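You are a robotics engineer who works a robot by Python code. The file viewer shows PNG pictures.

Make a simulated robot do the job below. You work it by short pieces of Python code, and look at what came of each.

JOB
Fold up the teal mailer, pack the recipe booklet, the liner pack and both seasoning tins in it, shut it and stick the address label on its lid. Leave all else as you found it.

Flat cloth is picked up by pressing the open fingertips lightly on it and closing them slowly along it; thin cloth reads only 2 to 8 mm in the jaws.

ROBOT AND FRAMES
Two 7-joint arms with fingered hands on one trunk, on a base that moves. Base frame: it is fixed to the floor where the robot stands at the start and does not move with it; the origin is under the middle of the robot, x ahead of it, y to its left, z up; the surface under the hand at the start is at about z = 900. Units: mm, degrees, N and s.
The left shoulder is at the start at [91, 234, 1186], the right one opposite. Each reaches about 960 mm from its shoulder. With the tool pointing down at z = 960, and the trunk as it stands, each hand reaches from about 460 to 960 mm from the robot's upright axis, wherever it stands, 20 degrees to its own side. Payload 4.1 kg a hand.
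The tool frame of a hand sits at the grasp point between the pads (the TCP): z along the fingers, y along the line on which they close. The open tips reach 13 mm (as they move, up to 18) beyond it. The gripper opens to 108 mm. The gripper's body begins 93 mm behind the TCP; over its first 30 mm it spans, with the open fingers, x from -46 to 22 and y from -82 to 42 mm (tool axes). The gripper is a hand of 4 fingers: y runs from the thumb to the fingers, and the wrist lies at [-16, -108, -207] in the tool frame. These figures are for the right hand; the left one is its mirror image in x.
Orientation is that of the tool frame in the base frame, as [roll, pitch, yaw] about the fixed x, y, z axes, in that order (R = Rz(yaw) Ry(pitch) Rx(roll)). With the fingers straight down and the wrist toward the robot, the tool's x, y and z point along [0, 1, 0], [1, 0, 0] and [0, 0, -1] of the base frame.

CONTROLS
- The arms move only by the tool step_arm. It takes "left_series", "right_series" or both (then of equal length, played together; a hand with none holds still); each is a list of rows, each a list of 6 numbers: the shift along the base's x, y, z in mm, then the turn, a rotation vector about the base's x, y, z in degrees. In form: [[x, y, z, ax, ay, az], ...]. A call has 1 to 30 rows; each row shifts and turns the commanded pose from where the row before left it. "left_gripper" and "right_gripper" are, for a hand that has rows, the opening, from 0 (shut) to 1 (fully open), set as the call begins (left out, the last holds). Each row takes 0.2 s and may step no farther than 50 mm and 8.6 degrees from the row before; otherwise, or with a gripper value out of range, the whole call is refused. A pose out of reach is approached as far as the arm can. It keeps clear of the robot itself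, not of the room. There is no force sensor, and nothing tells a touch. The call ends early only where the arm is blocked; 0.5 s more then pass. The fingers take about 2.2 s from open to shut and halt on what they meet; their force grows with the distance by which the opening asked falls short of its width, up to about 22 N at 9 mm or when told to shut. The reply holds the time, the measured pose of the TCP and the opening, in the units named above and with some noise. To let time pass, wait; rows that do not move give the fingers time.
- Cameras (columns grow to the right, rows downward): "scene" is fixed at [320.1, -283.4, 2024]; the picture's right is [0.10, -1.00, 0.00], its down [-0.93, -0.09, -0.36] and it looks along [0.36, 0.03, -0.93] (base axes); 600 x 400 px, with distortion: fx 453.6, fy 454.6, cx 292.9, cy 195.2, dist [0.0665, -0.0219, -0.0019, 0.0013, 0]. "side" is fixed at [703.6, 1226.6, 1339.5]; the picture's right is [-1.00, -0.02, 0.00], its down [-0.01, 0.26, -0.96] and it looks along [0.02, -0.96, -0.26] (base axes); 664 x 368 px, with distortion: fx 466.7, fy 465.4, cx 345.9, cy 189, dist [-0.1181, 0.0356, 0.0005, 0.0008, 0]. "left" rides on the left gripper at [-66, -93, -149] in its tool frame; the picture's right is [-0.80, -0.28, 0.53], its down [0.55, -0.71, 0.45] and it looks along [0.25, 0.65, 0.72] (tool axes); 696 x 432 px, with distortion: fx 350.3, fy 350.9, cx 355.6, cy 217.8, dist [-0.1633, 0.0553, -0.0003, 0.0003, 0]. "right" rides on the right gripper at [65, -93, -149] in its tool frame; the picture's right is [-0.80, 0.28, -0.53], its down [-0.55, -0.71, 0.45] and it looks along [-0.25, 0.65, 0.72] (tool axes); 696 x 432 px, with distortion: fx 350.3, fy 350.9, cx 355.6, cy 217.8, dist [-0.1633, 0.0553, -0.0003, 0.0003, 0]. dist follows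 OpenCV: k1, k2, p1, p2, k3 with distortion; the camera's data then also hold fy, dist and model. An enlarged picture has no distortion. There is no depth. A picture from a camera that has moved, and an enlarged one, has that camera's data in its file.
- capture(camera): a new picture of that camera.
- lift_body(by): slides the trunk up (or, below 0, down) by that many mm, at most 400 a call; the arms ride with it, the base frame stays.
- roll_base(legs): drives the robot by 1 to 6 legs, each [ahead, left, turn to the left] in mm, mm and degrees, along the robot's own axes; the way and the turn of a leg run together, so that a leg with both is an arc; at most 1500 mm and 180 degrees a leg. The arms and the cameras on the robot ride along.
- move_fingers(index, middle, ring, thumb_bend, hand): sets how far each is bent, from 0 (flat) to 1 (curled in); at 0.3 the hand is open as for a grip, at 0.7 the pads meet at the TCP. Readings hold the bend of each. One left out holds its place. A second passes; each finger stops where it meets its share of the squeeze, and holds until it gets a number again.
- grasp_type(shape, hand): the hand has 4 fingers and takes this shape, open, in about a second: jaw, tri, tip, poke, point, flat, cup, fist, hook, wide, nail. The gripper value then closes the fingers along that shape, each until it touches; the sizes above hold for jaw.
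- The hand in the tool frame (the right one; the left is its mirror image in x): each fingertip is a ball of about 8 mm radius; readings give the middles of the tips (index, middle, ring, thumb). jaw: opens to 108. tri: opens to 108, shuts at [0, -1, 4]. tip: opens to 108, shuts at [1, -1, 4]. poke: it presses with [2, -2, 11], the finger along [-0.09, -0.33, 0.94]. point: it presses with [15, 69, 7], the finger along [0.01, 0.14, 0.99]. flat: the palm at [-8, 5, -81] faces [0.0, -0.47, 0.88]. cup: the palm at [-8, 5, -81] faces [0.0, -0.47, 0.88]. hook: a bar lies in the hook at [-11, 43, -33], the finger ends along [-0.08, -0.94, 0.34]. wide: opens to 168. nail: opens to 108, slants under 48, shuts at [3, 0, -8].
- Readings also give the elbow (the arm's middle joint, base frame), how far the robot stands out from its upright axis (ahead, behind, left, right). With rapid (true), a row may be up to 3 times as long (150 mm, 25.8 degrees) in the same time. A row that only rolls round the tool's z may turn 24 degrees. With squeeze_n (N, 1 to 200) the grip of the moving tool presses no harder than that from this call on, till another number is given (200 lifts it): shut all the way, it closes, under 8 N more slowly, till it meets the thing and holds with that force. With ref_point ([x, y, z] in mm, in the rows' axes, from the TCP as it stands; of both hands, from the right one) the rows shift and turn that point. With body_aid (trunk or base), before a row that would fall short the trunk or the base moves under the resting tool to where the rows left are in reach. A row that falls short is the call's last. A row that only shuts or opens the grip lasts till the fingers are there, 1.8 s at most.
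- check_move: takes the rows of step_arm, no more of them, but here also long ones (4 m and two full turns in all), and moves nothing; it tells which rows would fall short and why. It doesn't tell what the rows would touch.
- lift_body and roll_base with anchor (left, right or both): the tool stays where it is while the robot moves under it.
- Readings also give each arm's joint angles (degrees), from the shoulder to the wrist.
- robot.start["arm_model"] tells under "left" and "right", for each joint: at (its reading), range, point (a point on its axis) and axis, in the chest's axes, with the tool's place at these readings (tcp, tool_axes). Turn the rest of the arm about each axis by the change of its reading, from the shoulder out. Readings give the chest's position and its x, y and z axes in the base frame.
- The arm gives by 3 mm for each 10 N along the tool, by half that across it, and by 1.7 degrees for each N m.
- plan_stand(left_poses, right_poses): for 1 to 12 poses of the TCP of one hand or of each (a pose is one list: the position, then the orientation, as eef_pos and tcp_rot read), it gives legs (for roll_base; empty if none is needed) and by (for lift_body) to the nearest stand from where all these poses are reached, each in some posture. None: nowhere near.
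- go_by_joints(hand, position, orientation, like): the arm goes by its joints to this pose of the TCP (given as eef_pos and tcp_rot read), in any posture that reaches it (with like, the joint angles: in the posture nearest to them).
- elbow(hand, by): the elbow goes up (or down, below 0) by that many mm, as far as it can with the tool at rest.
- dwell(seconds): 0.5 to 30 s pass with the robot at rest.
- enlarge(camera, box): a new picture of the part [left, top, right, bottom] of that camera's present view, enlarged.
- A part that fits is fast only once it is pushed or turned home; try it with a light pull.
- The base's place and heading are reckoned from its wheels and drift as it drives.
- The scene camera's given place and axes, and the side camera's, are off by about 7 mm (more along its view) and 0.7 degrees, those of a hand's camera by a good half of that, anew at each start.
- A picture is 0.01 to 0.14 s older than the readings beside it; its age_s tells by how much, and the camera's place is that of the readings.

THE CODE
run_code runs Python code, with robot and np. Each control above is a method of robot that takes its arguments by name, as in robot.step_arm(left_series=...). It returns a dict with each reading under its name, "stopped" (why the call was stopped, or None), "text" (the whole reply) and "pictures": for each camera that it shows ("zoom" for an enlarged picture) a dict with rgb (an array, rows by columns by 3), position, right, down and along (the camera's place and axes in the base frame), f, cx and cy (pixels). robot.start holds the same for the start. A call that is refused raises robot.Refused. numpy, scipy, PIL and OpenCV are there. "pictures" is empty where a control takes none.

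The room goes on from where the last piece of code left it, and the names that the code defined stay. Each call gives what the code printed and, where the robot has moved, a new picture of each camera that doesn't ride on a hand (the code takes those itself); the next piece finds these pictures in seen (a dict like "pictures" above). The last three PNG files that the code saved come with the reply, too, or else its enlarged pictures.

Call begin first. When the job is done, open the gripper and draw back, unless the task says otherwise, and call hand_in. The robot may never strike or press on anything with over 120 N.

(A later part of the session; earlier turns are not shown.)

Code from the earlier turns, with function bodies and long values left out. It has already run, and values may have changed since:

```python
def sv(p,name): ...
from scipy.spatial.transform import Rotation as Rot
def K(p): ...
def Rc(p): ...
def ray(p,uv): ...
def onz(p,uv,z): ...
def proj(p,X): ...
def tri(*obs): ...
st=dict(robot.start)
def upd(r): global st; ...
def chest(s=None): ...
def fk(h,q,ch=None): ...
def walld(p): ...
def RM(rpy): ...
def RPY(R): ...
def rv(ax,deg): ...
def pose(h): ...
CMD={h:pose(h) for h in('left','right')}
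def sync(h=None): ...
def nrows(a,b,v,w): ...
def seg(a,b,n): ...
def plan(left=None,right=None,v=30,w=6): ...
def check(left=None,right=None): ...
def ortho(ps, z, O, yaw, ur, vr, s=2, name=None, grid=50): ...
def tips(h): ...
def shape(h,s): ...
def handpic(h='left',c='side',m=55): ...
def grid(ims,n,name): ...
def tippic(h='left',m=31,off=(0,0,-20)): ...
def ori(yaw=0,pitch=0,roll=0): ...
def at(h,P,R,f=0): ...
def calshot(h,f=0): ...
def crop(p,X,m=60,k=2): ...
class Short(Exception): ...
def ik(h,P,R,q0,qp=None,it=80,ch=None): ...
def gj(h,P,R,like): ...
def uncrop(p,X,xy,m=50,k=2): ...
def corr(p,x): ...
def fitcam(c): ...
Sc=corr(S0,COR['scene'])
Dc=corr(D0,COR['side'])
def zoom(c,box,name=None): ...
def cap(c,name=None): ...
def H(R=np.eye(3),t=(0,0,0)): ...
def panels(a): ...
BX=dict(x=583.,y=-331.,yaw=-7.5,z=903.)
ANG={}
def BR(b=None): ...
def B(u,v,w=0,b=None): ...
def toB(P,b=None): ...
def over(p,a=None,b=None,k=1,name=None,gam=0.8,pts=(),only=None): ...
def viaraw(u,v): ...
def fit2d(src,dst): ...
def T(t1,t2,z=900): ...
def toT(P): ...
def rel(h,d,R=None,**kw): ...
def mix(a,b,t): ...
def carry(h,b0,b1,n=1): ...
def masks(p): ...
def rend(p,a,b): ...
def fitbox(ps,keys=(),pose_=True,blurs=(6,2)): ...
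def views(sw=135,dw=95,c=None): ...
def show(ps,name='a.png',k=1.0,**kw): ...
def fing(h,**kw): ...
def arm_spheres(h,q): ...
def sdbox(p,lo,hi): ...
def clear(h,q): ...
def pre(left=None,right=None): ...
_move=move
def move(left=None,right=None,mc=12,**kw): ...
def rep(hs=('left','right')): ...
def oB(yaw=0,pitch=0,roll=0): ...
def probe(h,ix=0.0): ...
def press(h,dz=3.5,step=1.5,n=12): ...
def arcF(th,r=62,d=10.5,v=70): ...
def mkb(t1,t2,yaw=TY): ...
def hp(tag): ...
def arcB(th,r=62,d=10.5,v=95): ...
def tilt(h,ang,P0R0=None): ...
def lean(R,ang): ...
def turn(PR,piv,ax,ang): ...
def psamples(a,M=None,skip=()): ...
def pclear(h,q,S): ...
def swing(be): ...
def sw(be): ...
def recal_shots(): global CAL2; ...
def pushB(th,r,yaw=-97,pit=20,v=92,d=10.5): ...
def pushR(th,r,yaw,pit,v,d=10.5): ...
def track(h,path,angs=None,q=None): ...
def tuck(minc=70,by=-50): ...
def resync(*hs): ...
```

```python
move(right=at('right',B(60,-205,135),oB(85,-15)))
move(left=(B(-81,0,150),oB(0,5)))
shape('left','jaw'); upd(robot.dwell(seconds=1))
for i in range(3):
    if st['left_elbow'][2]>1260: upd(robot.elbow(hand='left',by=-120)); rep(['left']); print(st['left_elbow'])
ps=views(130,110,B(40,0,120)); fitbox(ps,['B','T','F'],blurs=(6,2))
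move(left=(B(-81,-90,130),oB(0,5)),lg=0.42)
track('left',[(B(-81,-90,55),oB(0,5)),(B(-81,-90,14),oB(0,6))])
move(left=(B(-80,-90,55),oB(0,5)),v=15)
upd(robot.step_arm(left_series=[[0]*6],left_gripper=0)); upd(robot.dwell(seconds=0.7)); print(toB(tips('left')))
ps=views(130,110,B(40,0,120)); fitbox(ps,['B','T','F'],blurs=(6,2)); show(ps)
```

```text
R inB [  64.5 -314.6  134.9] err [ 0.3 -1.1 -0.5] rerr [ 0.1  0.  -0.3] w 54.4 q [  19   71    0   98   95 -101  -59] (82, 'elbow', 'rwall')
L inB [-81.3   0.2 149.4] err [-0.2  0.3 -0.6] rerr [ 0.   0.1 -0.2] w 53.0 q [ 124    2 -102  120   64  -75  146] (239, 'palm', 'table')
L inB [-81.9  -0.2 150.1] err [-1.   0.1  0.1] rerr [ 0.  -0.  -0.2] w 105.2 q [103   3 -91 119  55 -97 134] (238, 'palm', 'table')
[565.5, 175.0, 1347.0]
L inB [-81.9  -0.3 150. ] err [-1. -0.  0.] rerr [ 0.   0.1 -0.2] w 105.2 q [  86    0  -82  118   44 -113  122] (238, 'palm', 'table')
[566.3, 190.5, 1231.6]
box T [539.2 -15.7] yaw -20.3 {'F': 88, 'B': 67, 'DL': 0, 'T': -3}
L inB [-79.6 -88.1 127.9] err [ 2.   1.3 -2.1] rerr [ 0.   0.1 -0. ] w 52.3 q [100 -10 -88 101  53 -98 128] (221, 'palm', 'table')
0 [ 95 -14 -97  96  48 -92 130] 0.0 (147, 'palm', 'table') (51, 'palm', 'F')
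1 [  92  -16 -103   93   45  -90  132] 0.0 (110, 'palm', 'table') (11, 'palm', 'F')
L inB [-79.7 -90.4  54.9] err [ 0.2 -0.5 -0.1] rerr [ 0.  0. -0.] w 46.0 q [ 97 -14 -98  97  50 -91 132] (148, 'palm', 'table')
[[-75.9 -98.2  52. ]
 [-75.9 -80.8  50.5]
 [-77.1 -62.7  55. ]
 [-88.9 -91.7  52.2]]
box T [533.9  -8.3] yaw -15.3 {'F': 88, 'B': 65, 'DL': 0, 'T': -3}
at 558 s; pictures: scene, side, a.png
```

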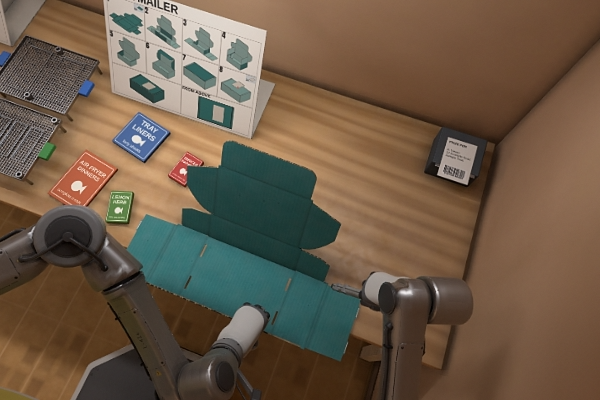

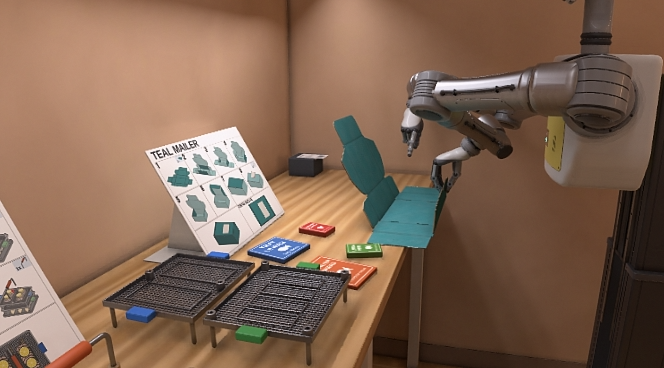

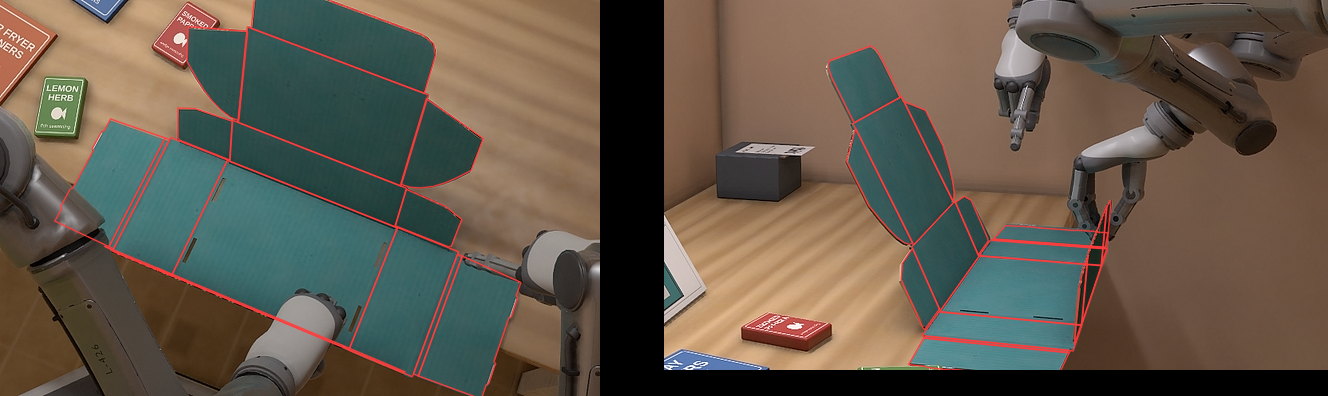

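```python
rel('left',[0,0,3],quiet=True)
for k in range(2):
    b=mix(BX,mkb(590,-8,-19),0.7 if k==0 else 1); move(left=carry('left',BX,b,2),v=8,w=2); BX.update(b)
    ps=views(130,110,B(40,0,120)); fitbox(ps,['B','F'],blurs=(6,2))
rel('left',[0,0,-3],quiet=True)
upd(robot.step_arm(left_series=[[0]*6],left_gripper=0.45)); upd(robot.dwell(seconds=0.7))
ps=views(130,110,B(40,0,120)); fitbox(ps,['B','F'],blurs=(6,2)); show(ps)
for yaw,pit in((0,6),(-15,6),(-15,12),(0,14)):
    print(yaw,pit); track('left',[(B(-80,-85,12),oB(yaw,pit))]*3,[{'B':125},{'B':135},{'B':140}])
```

```text
L inB [-44.7 -84.2  58.1] err [2.3 0.2 0.1] rerr [0.1 0.2 0.2] w 0.0 q [ 97 -10 -98  96  48 -87 127] (142, 'palm', 'table')
box T [568.1  -2.4] yaw -14.5 {'F': 89, 'B': 63, 'DL': 0, 'T': -3}
L inB [-65.5 -90.1  56.9] err [ 1.1 -1.  -1.1] rerr [-0.1 -0.   0.1] w 0.0 q [  97   -8 -100   96   46  -82  124] (141, 'palm', 'table')
box T [588.8  -7.3] yaw -17.7 {'F': 89, 'B': 63, 'DL': 0, 'T': -3}
box T [595.5 -14.6] yaw -22.9 {'F': 85, 'B': 64, 'DL': 0, 'T': -3}
0 6
0 [  93  -11 -105   91   44  -82  128] 0.0 (93, 'palm', 'table') (11, 'palm', 'F')
1 [  93  -11 -105   91   44  -82  128] 0.0 (93, 'palm', 'table') (11, 'palm', 'F')
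2 [  93  -11 -105   91   44  -82  128] 0.0 (93, 'palm', 'table') (2, 'palm', 'T')
-15 6
0 [  94   -7 -107   95   37  -71  120] 0.0 (93, 'palm', 'table') (11, 'palm', 'F')
1 [  94   -7 -107   95   37  -71  120] 0.0 (93, 'palm', 'table') (11, 'palm', 'F')
2 [  94   -7 -107   95   37  -71  120] 0.0 (93, 'palm', 'table') (-5, 'wrist', 'K')
-15 12
0 [  94   -8 -110   97   30  -75  125] 0.0 (93, 'palm', 'table') (9, 'palm', 'F')
1 [  94   -8 -110   97   30  -75  125] 0.0 (93, 'palm', 'table') (9, 'palm', 'F')
2 [  94   -8 -110   97   30  -75  125] 0.0 (93, 'palm', 'table') (5, 'palm', 'T')
0 14
0 [  94  -13 -108   92   38  -86  133] 0.0 (94, 'palm', 'table') (8, 'palm', 'F')
1 [  94  -13 -108   92   38  -86  133] 0.0 (94, 'palm', 'table') (8, 'palm', 'F')
2 [  94  -13 -108   92   38  -86  133] 0.0 (94, 'palm', 'table') (8, 'palm', 'F')
at 565 s; pictures: scene, side, a.png
```

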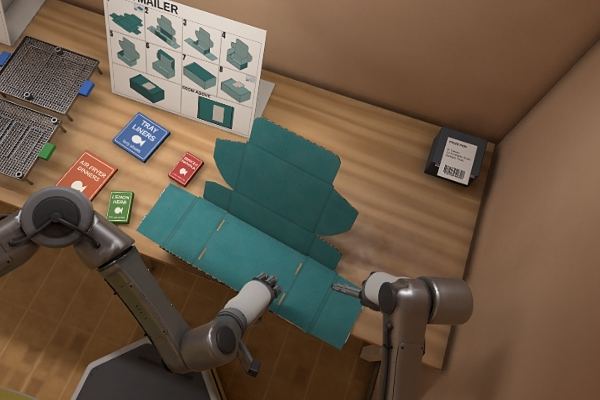

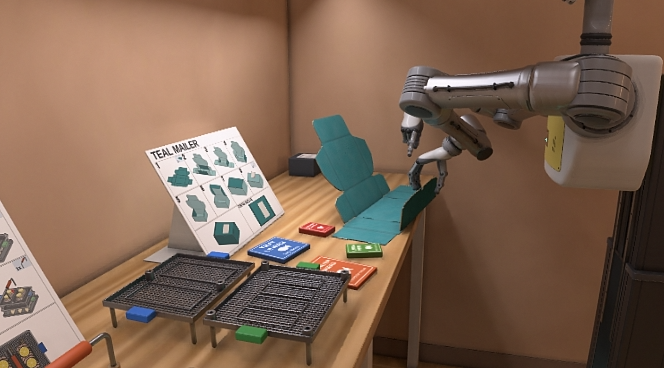

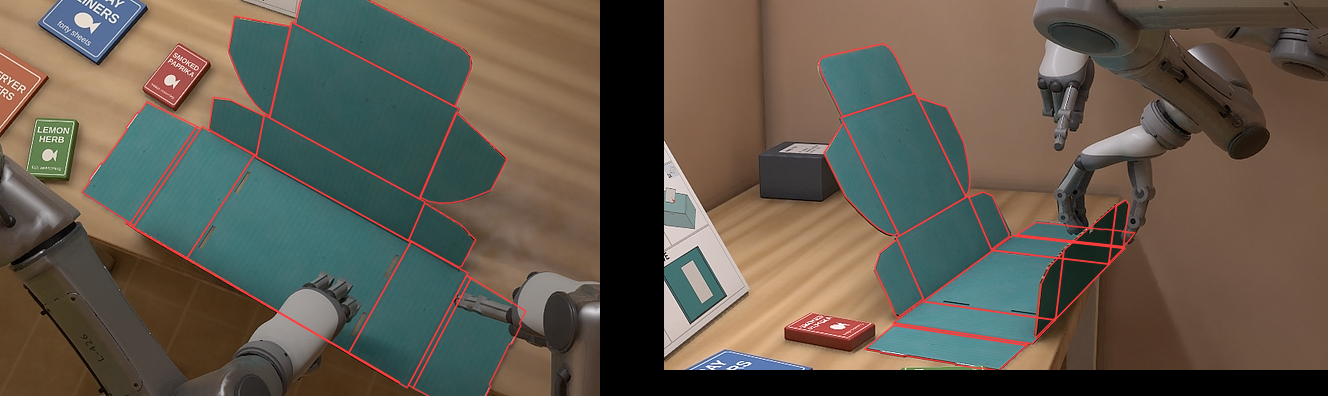

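```python
move(left=(B(-79,-90,40),oB(-3,9)),v=10)
move(left=(B(-79,-90,14),oB(-3,9)),v=8); press('left',6,n=16); print(toB(tips('left')))
path=[at('right',B(150,-207,90),oB(88,-15)),at('right',B(146,-150,62),oB(92,3)),pushR(61,70,95,12,-95,14)]
ths=list(range(68,139,10))
fold=[pushR(th,70,min(95+(th-65)*0.3,102)-max(0,th-100)*0.3,12-max(0,th-80)*0.4,-92) for th in ths]
track('right',path+fold,[{}]*3+[{'B':t} for t in ths])
for t in path: move(right=t,v=20)
ps=views(130,110,B(40,0,120)); fitbox(ps,['B','F'],blurs=(4,2)); show(ps)
```

```text
L inB [-79.2 -91.2  40.7] err [-0.7 -1.   0.7] rerr [-0.1  0.   0.2] w 47.7 q [  93  -10 -101   95   40  -86  125] (124, 'palm', 'table')
L inB [-77.8 -91.3  14.2] err [ 0.6 -1.7  0.2] rerr [-0.1  0.   0.1] w 47.7 q [  86  -11 -101   91   34  -87  122] (98, 'palm', 'table')
press 9 7.899999999999977 [ 6.7  8.6 12.  -1.7]
[[ -46.8 -101.4    6.7]
 [ -45.7  -82.     8.6]
 [ -46.5  -65.2   12. ]
 [-110.5  -86.7   -1.7]]
0 [  47   57  -19   59   81 -100  -78] 0.0 (69, 'wrist', 'rwall') (73, 'palm', 'DR')
1 [ 48  50 -15  45  90 -98 -90] 0.0 (64, 'wrist', 'rwall') (39, 'palm', 'DR')
2 [ 44  46 -11  49  95 -98 -89] 0.0 (87, 'palm', 'table') (8, 'palm', 'DR')
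3 [ 41  47 -11  55  96 -98 -87] 0.0 (93, 'palm', 'table') (4, 'palm', 'DR')
4 [  42   47  -11   55   97 -100  -88] 0.0 (99, 'palm', 'table') (10, 'palm', 'DR')
5 [  41   48  -12   60   96 -102  -86] 0.0 (108, 'palm', 'table') (18, 'palm', 'DR')
6 [  38   50  -12   69   95 -101  -81] 0.0 (116, 'palm', 'table') (26, 'palm', 'DR')
7 [ 34  53 -12  78  94 -98 -75] 0.0 (121, 'palm', 'table') (32, 'palm', 'DR')
8 [ 30  55 -11  87  92 -96 -68] 0.0 (124, 'palm', 'table') (39, 'palm', 'DR')
9 [ 27  57 -11  94  89 -94 -61] 0.0 (125, 'palm', 'table') (48, 'palm', 'DR')
10 [ 24  58 -12 100  86 -93 -55] 0.0 (123, 'palm', 'table') (58, 'palm', 'DR')
R inB [ 159.9 -315.9   90.9] err [ 0.1 -0.7  0.5] rerr [ 0.   0.1 -0.1] w 54.4 q [  46   58  -18   61   82 -100  -77] (69, 'wrist', 'rwall')
R inB [ 163.6 -252.8   28.1] err [ 0.4 -0.8 -1. ] rerr [ 0.1 -0.1 -0.5] w 54.4 q [ 46  50 -13  49  90 -98 -88] (65, 'wrist', 'rwall')
R inB [ 148.4 -190.6    5.7] err [-1.2 -0.4 -0.2] rerr [-0.2 -0.2 -0.2] w 54.0 q [ 42  47 -10  53  95 -98 -87] (90, 'palm', 'table')
box T [595.5 -15.5] yaw -22.9 {'F': 86, 'B': 66, 'DL': 0, 'T': -3}
at 577 s; pictures: scene, side, a.png
```

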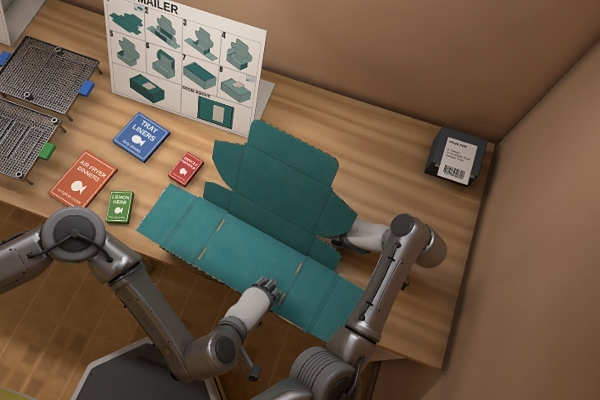

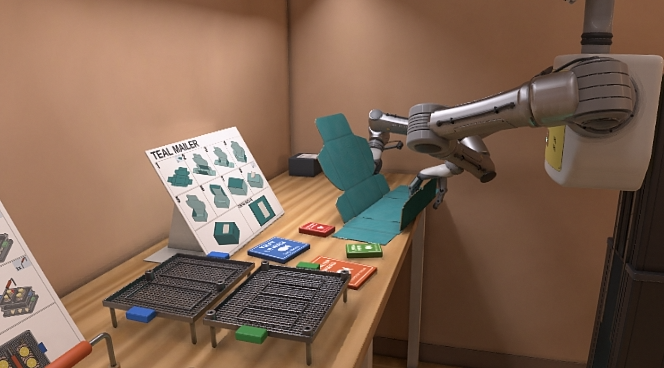

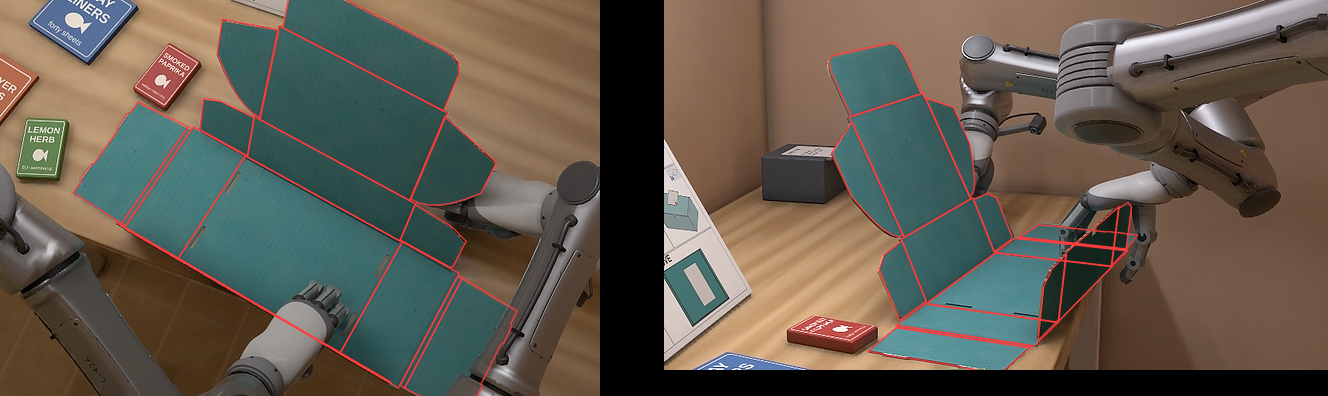

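```python
def fB(th,r=70): return pushR(th,r,min(95+(th-65)*0.3,102)-max(0,th-100)*0.3,12-max(0,th-80)*0.4,-93)
move(right=[fB(th,74-(th-68)*0.15) for th in range(68,109,5)],v=6,w=2)
ANG['B']=105; ps=views(130,110,B(20,0,120)); fitbox(ps,['B','T'],blurs=(6,2)); show(ps); rep(['left']); print(toB(tips('right')[0]))
```

```text
R inB [ 100.8 -191.3   44.9] err [0.8 0.4 3.5] rerr [ 0.7 -0.1 -0.4] w 59.5 q [  33   52   -9   79   94 -100  -74] (129, 'palm', 'table')
box T [595.7 -14.8] yaw -22.9 {'F': 86, 'B': 103, 'DL': 0, 'T': -1}
L inB [-79.9 -90.4   7.6] err [-0.9 -0.2  8.6] rerr [-0.6 -1.2  0.1] w 49.0 q [  84  -12 -102   90   32  -88  121] (91, 'palm', 'table')
[ 73.2 -88.3  80. ]
at 581 s; pictures: scene, side, a.png
```

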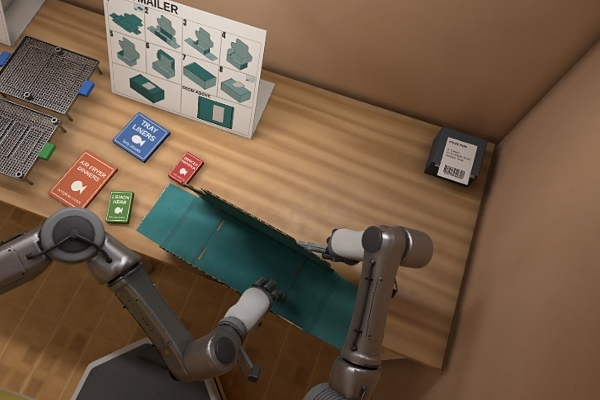

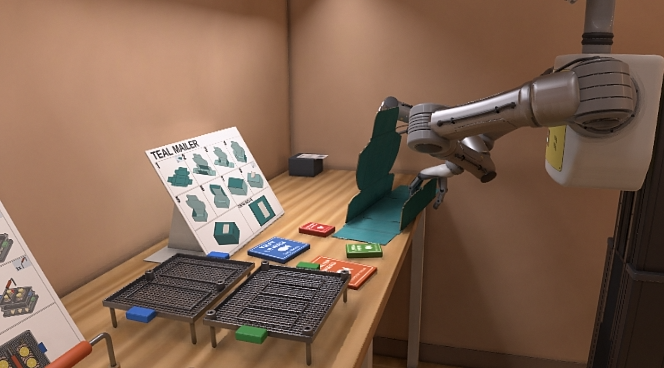

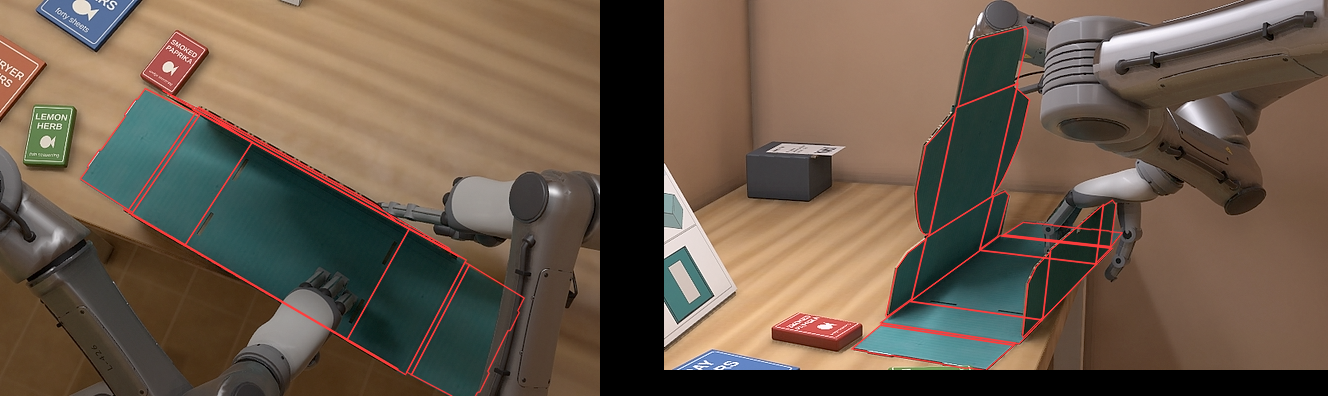

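```python
move(right=[fB(th,68) for th in range(113,129,5)],v=6,w=2)
ANG['B']=122; ps=views(130,110,B(-20,0,100)); fitbox(ps,['B','T'],blurs=(6,2)); print(toB(tips('right')[0]))
move(right=[fB(th,68) for th in (133,138)],v=6,w=2)
ANG['B']=132; ps=views(130,110,B(-20,0,100)); fitbox(ps,['B','T'],blurs=(6,2)); show(ps); rep(['left']); print(toB(tips('right')[0]))
```

```text
R inB [  65.7 -202.3   41.2] err [ 0.3  0.5 -0.3] rerr [-0.1 -0.2 -0.8] w 55.9 q [ 25  57 -10  95  89 -94 -61] (122, 'palm', 'table')
box T [596.3 -11.4] yaw -22.8 {'F': 86, 'B': 129, 'DL': 0, 'T': -4}
[ 46.5 -99.1  54.5]
R inB [  53.1 -201.8   49.9] err [ 0.1 -0.9  2.4] rerr [-0.  -0.1 -0.5] w 56.4 q [ 24  58 -11 100  86 -94 -54] (126, 'palm', 'table')
box T [595.8 -10.6] yaw -22.7 {'F': 86, 'B': 134, 'DL': 0, 'T': -1}
L inB [-77.4 -93.    8.1] err [ 1.8 -0.   9.1] rerr [-0.6 -1.3  0.3] w 47.9 q [  84  -12 -102   90   32  -88  121] (91, 'palm', 'table')
[ 36.7 -93.9  57.1]
at 586 s; pictures: scene, side, a.png
```

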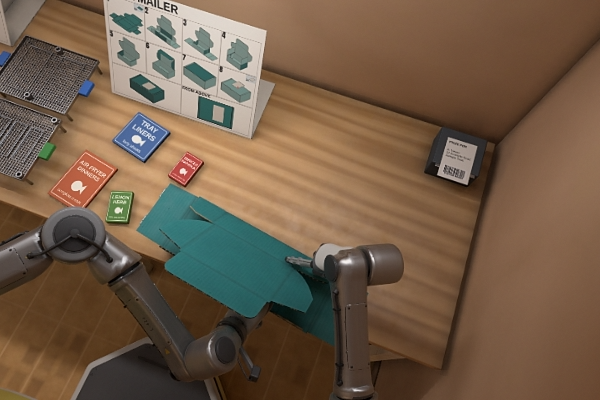

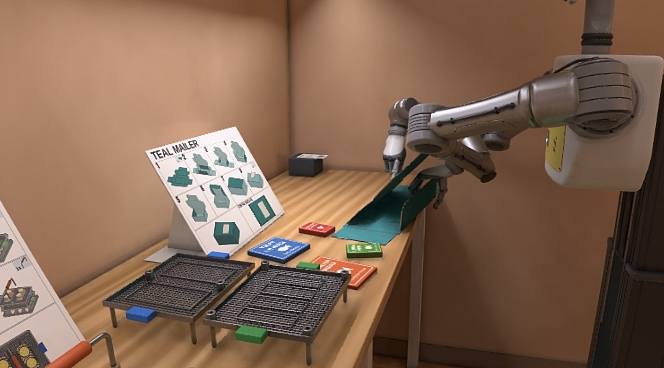

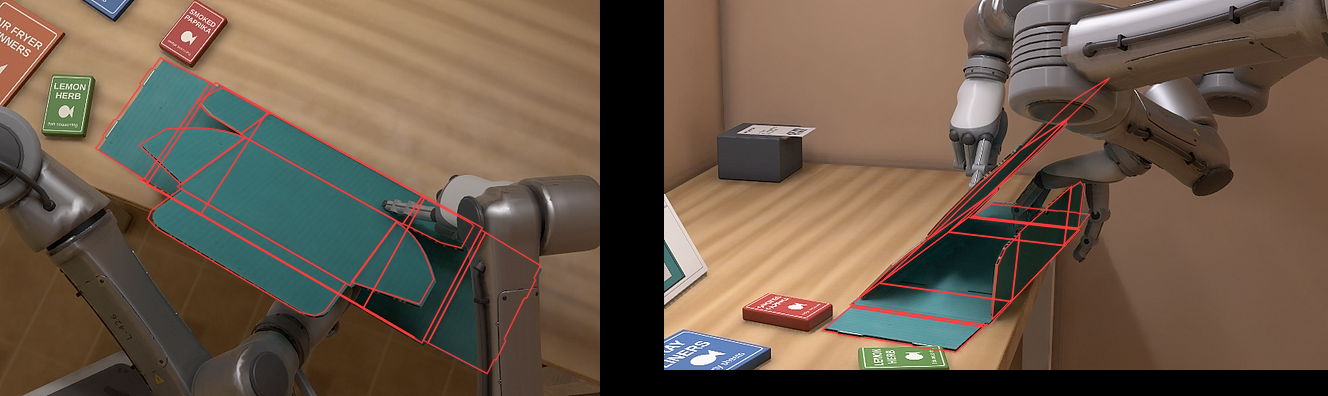

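```python
move(right=[fB(th,68) for th in range(130,69,-10)],v=8,w=3); upd(robot.dwell(seconds=1.5))
ANG['B']=90; ps=views(130,110,B(20,0,120)); fitbox(ps,['B','T','F'],blurs=(6,2)); show(ps)
```

```text
R inB [ 143.9 -187.3   10.5] err [ 1.9 -0.3 -0.3] rerr [-0.  -0.1 -0.2] w 55.2 q [ 42  47 -11  55  96 -99 -86] (94, 'palm', 'table')
box T [595.5 -16.6] yaw -22.9 {'F': 86, 'B': 95, 'DL': 0, 'T': -3}
at 591 s; pictures: scene, side, a.png
```

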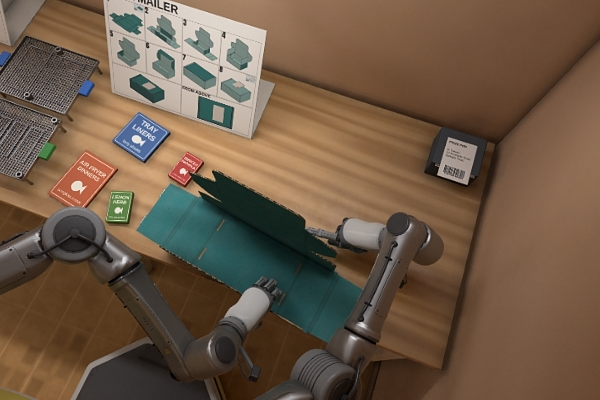

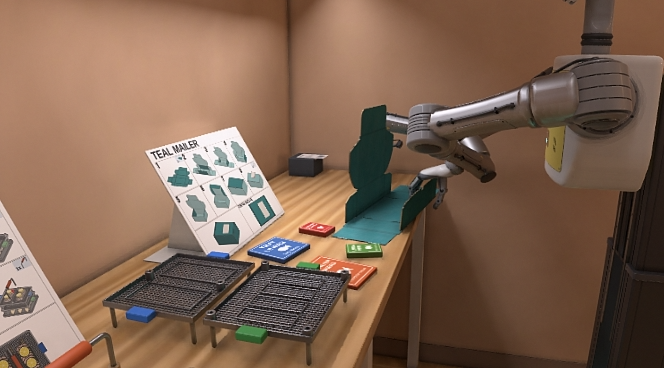

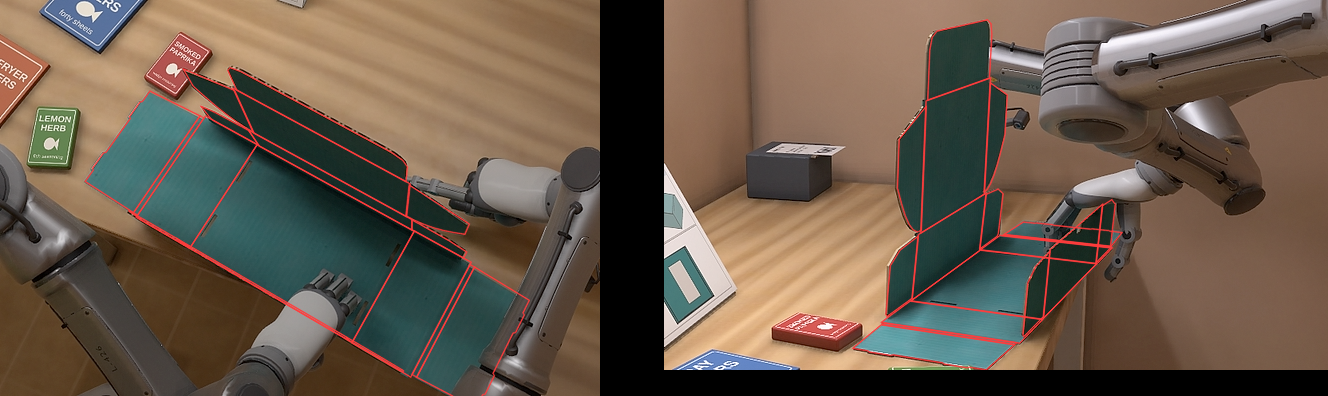

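```python
move(left=(B(-82,-90,125),oB(-3,5)),v=15)
Rl=lean(oB(-85,0),6)
track('left',[(B(-40,0,140),oB(-45,0)),(B(-8,40,130),Rl),(B(-8,40,12),Rl)])
move(left=[(B(-40,0,140),oB(-45,0)),(B(-8,40,130),Rl)],lg=1.0)
move(left=(B(-8,40,20),Rl),v=20); press('left',5.5,n=16)
ps=views(130,110,B(20,0,120)); fitbox(ps,['B','T','F'],blurs=(6,2)); show(ps)
```

```text
L inB [-81.8 -89.4 123.6] err [ 0.4  0.4 -1.4] rerr [-0.1 -0.3  0.1] w 49.3 q [103  -5 -93 100  52 -85 122] (209, 'palm', 'table')
0 [101  19 -98 110  50 -47  80] 0.0 (220, 'palm', 'table') (58, 'palm', 'K')
1 [ 123   14 -128  103   84    7   27] 0.5 (209, 'palm', 'table') (38, 'palm', 'K')
2 [  95   16 -114   96   63  -12   25] 0.0 (91, 'palm', 'table') (40, 'wrist', 'DL')
L inB [ -7.9  39.7 130.2] err [-0.  -0.3  0.2] rerr [0.1 0.4 0.1] w 104.7 q [ 109   22 -108  104   88  -16   11] (212, 'palm', 'table')
L inB [-7.7 39.5 20.3] err [ 0.1 -0.5  0.3] rerr [ 0.2  0.3 -0.1] w 104.7 q [  94   18 -109   97   67  -17   20] (103, 'palm', 'table')
press 10 6.500000000000227 [ 7.1  9.2 13.   6.5]
box T [596.1 -17.5] yaw -23.1 {'F': 85, 'B': 95, 'DL': 0, 'T': -2}
at 605 s; pictures: scene, side, a.png
```

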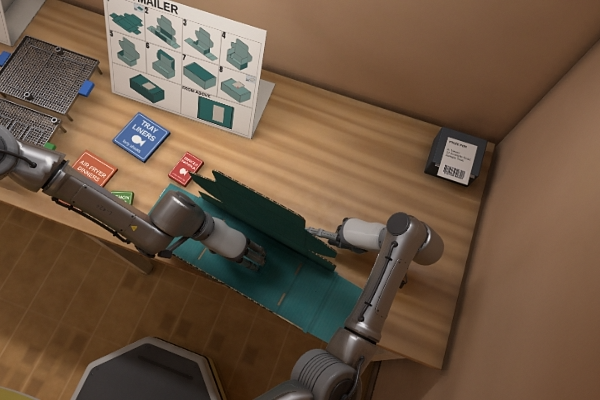

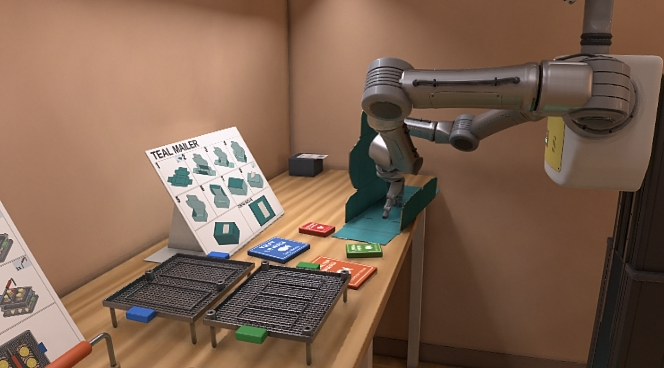

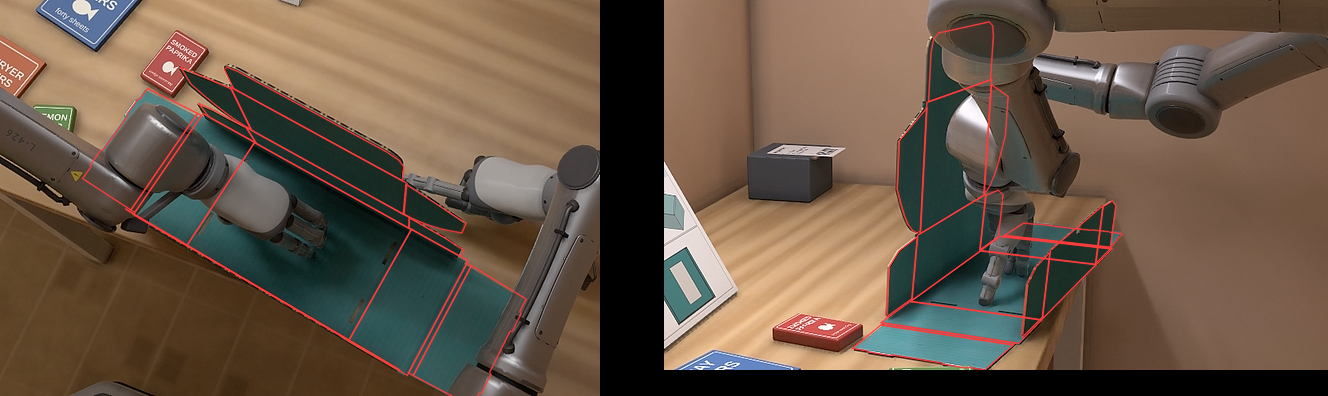

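```python
def earpt(nm,e,r=58,h=40,d=9.5):
    su=1 if nm[0]=='B' else -1; sv=1 if nm[1]=='L' else -1; t=np.radians(e)
    hu=su*(81.5-h*np.tan(np.radians(ANG[nm[0]]-90)))
    return B(hu-su*r*np.sin(t)+su*d*np.cos(t),sv*(118+r*np.cos(t)+d*np.sin(t)),h)
def eBR(e,**k): return at('right',earpt('BR',e,**k),oB(92-0.25*max(e,0),-8))
es=list(range(0,141,10))
track('right',[eBR(-15)]+[eBR(e) for e in es[::2]],[{}]+[{'BR':e} for e in es[::2]])
move(right=eBR(-15),v=15)
move(right=[eBR(e) for e in es],v=8,w=3)
ANG['BR']=135; ps=views(110,100,B(20,-60,80)); fitbox(ps,['B'],blurs=(4,2)); cap('left','b.png')
move(right=[eBR(e) for e in range(130,69,-10)],v=12,w=3)
ANG['BR']=90; ps2=views(110,100,B(20,-60,80)); fitbox(ps2,['B'],blurs=(4,2)); grid([p['rgb'] for p in ps]+[over(p) for p in ps2],2,'a.png'); cap('left','c.png')
```

```text
0 [ 35  57 -14  70  87 -96 -78] 0.0 (82, 'wrist', 'rwall') (64, 'palm', 'DR')
1 [ 32  58 -12  73  88 -96 -76] 0.0 (80, 'wrist', 'rwall') (61, 'palm', 'DR')
2 [ 25  60  -9  83  89 -93 -68] 0.0 (84, 'wrist', 'rwall') (57, 'palm', 'DR')
3 [ 17  62  -5  92  89 -89 -60] 0.0 (95, 'wrist', 'rwall') (55, 'palm', 'DR')
4 [ 11  63  -2 101  88 -86 -52] 0.0 (103, 'elbow', 'rwall') (47, 'palm', 'DR')
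5 [  7  62  -1 108  85 -83 -43] 0.0 (101, 'elbow', 'rwall') (42, 'palm', 'DR')
6 [  5  61  -1 114  81 -81 -34] 0.0 (103, 'elbow', 'rwall') (38, 'palm', 'DR')
7 [  4  60  -2 118  76 -79 -25] 0.0 (105, 'palm', 'table') (34, 'palm', 'DR')
8 [  5  58  -4 121  71 -79 -17] 0.0 (105, 'palm', 'table') (28, 'palm', 'DR')
R inB [ 118.1 -277.9   27.6] err [ 0.5  0.5 -0.1] rerr [-0.  -0.1  0.2] w 55.2 q [ 35  57 -13  71  87 -96 -77] (81, 'wrist', 'rwall')
R inB [ -14.9 -176.6   27.4] err [ 0.1 -0.4 -0.3] rerr [-0.2 -0.  -0.2] w 52.3 q [  4  58  -3 122  70 -80 -17] (107, 'palm', 'table')
box T [596.1 -14.3] yaw -23.0 {'F': 85, 'B': 81, 'DL': 0, 'T': -2, 'BR': 135}
R inB [  28.9 -250.2   33.6] err [ 0.4 -0.5  1.1] rerr [-0.1 -0.1  0.1] w 54.8 q [ 12  62  -3 103  86 -85 -47] (103, 'elbow', 'rwall')
box T [595.8 -14.9] yaw -23.2 {'F': 85, 'B': 79, 'DL': 0, 'T': -2, 'BR': 90}
at 618 s; pictures: scene, side, b.png, a.png, c.png
```

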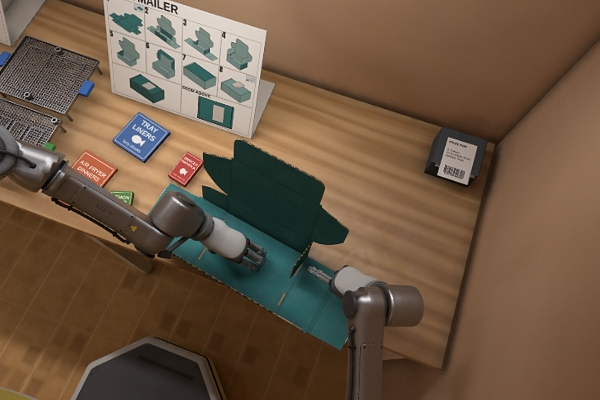

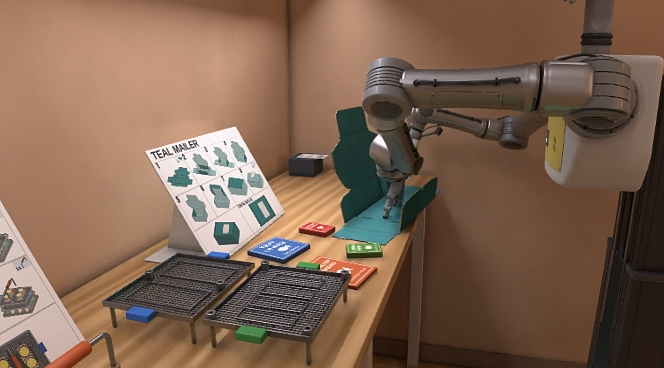

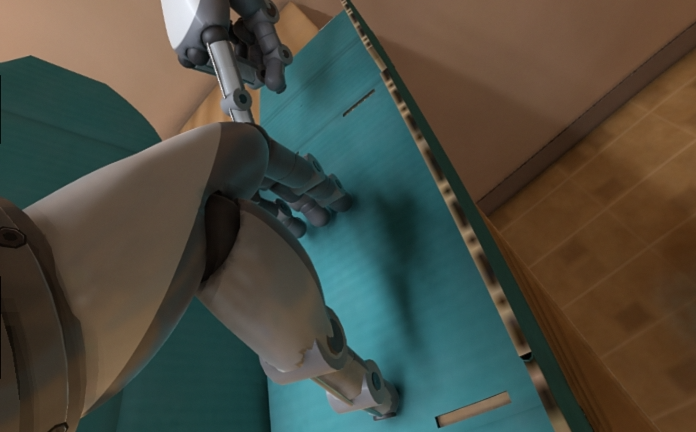

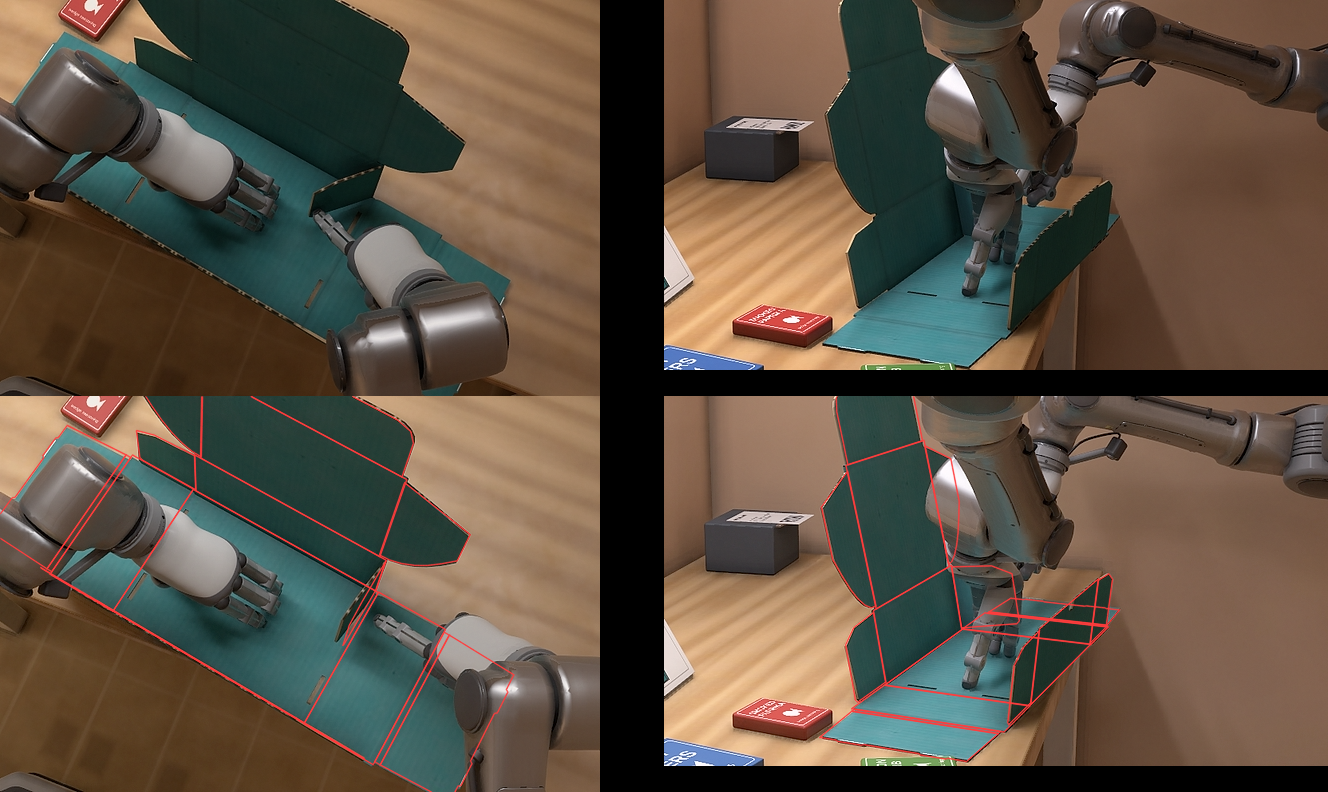

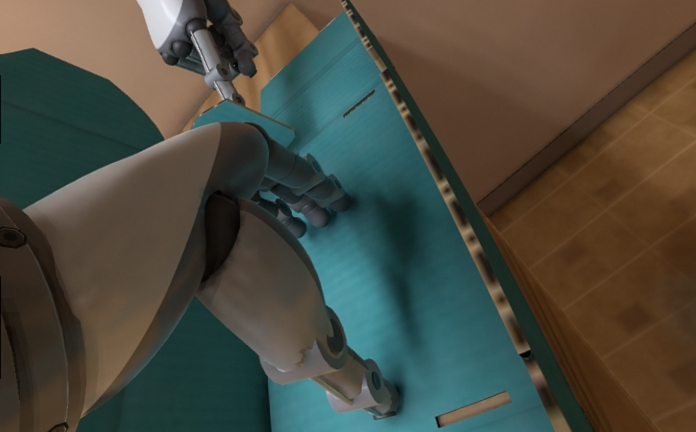

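```python
def eFR(e,**k): return at('right',earpt('FR',e,h=48,**k),oB(80-0.0*max(e,0),-18))
es=list(range(0,141,10))
pth=[at('right',B(20,-170,110),oB(80,-15)),at('right',B(-105,-175,110),oB(80,-18)),eFR(-15)]
track('right',pth+[eFR(e) for e in es[::2]],[{}]*3+[{'FR':e} for e in es[::2]])
move(right=pth[:2]); move(right=pth[2],v=15)
move(right=[eFR(e) for e in es],v=8,w=3)
ANG['FR']=135; ps=views(90,100,B(0,-80,50)); cap('left','b.png')
move(right=[eFR(e) for e in range(130,59,-10)],v=12,w=3)
ANG['FR']=90; ps2=views(90,100,B(0,-80,50)); fitbox(ps2,['F'],False,blurs=(4,2)); grid([p['rgb'] for p in ps]+[over(p) for p in ps2],2,'a.png'); cap('left','c.png')
```

```text
0 [ 16  70  -2 106  91 -94 -46] 0.0 (84, 'elbow', 'rwall') (75, 'palm', 'DR')
1 [-11  74  19 127  94 -91 -40] 0.0 (66, 'elbow', 'rwall') (126, 'palm', 'FR')
2 [-13  69  12 127  86 -87 -43] 0.0 (76, 'elbow', 'rwall') (71, 'palm', 'FR')
3 [-10  70  10 124  86 -87 -44] 0.0 (75, 'elbow', 'rwall') (70, 'palm', 'FR')
4 [ -5  70   6 121  86 -88 -44] 0.0 (76, 'elbow', 'rwall') (72, 'palm', 'FR')
5 [ -1  69   3 119  86 -88 -44] 0.0 (78, 'elbow', 'rwall') (74, 'palm', 'FR')
6 [  4  68  -1 117  85 -89 -42] 0.0 (82, 'elbow', 'rwall') (76, 'palm', 'FR')
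7 [  7  67  -3 117  84 -89 -40] 0.0 (86, 'elbow', 'rwall') (76, 'palm', 'FR')
8 [  9  66  -6 119  83 -89 -37] 0.0 (91, 'elbow', 'rwall') (74, 'palm', 'FR')
9 [ 10  65  -7 121  81 -90 -34] 0.0 (94, 'elbow', 'rwall') (63, 'palm', 'BR')
10 [ 10  64  -8 124  80 -90 -31] 0.0 (96, 'elbow', 'rwall') (57, 'palm', 'BR')
R inB [-108.7 -283.3  114.7] err [ 1.5 -2.3 -2.7] rerr [-0.1 -0.1 -0.1] w 54.8 q [-12  74  19 128  94 -91 -40] (67, 'elbow', 'rwall')
R inB [-115.6 -277.9   54.6] err [ 0.2  0.4 -0.8] rerr [-0.1 -0.1 -0.3] w 54.8 q [-13  69  12 127  86 -87 -42] (77, 'elbow', 'rwall')
R inB [ -46.2 -187.3   56.4] err [ 0.3 -1.   1. ] rerr [-0.1 -0.1 -0.1] w 55.3 q [ 10  64  -7 125  80 -90 -31] (98, 'elbow', 'rwall')
R inB [ -45.8 -262.6   54.2] err [-0.6  0.5 -0.2] rerr [-0.1 -0.1 -0.1] w 55.1 q [  3  68   1 118  85 -89 -42] (82, 'elbow', 'rwall')
box T [595.8 -14.9] yaw -23.2 {'F': 142, 'B': 79, 'DL': 0, 'T': -2, 'BR': 90, 'FR': 90}
at 635 s; pictures: scene, side, b.png, a.png, c.png
```

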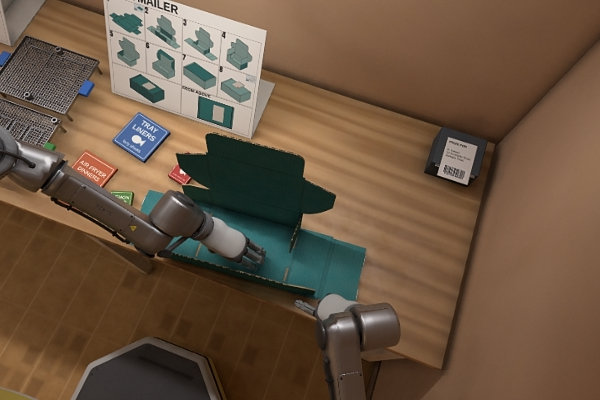

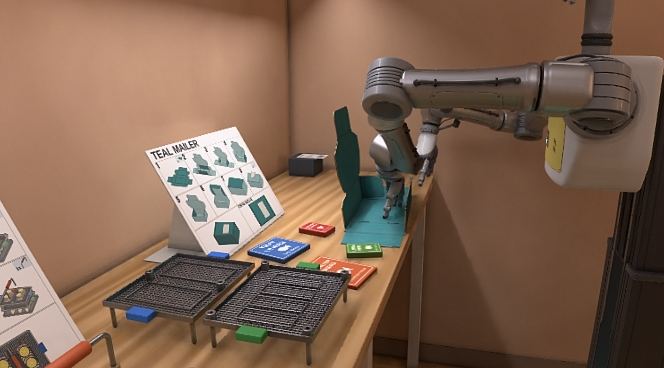

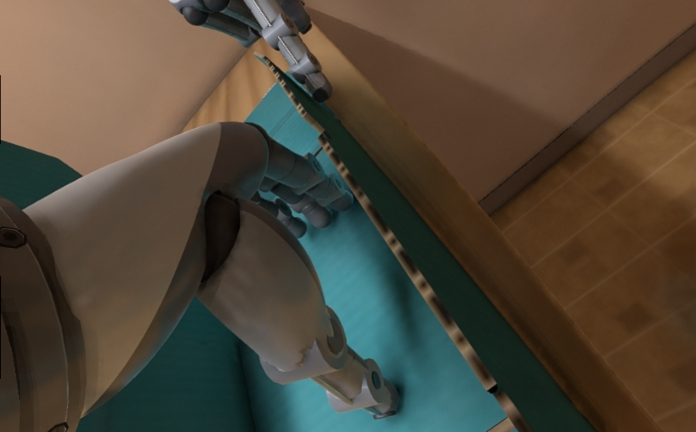

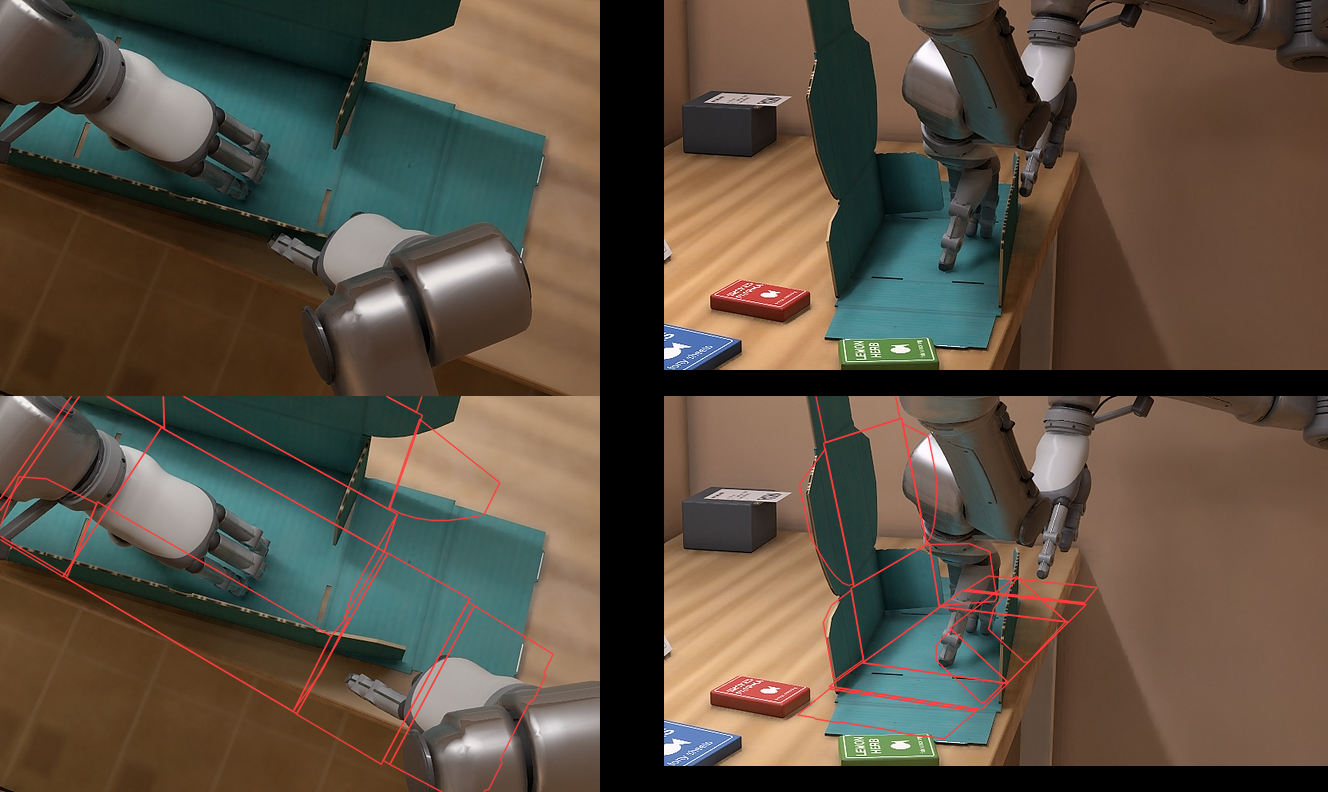

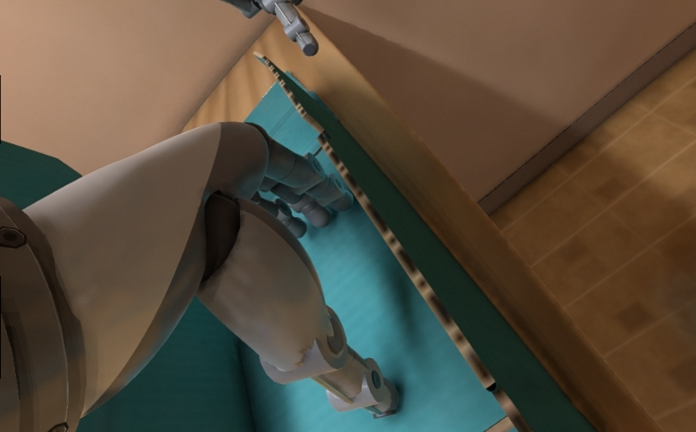

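```python
ANG.update(F=90,FR=0); BX.update(mkb(600,-5,-10))
move(right=at('right',B(-110,-215,130),oB(80,-10)))
ps=views(130,110,B(20,0,100)); fitbox(ps,['F','B','FR'],blurs=(8,4,2)); show(ps)
u=proj(Dc,B(-60,-200,20))[0]; p=zoom('side',[u[0]-45,u[1]-28,u[0]+45,u[1]+22]); u=proj(Sc,B(-60,-200,20))[0]; p2=zoom('scene',[u[0]-50,u[1]-33,u[0]+50,u[1]+33])
grid([over(p,only=['R','Ri']),p2['rgb']],2,'b.png'); cap('right','c.png')
```

```text
R inB [-115.2 -323.5  122.9] err [ 0.1 -1.1  0.2] rerr [-0.2 -0.5 -0.1] w 55.1 q [  4  74  12 105 103 -98 -66] (67, 'wrist', 'rwall')
box T [629.8   5.2] yaw -9.2 {'F': 81, 'B': 84, 'DL': 0, 'T': -2, 'BR': 90, 'FR': 0}
at 641 s; pictures: scene, side, a.png, b.png, c.png
```

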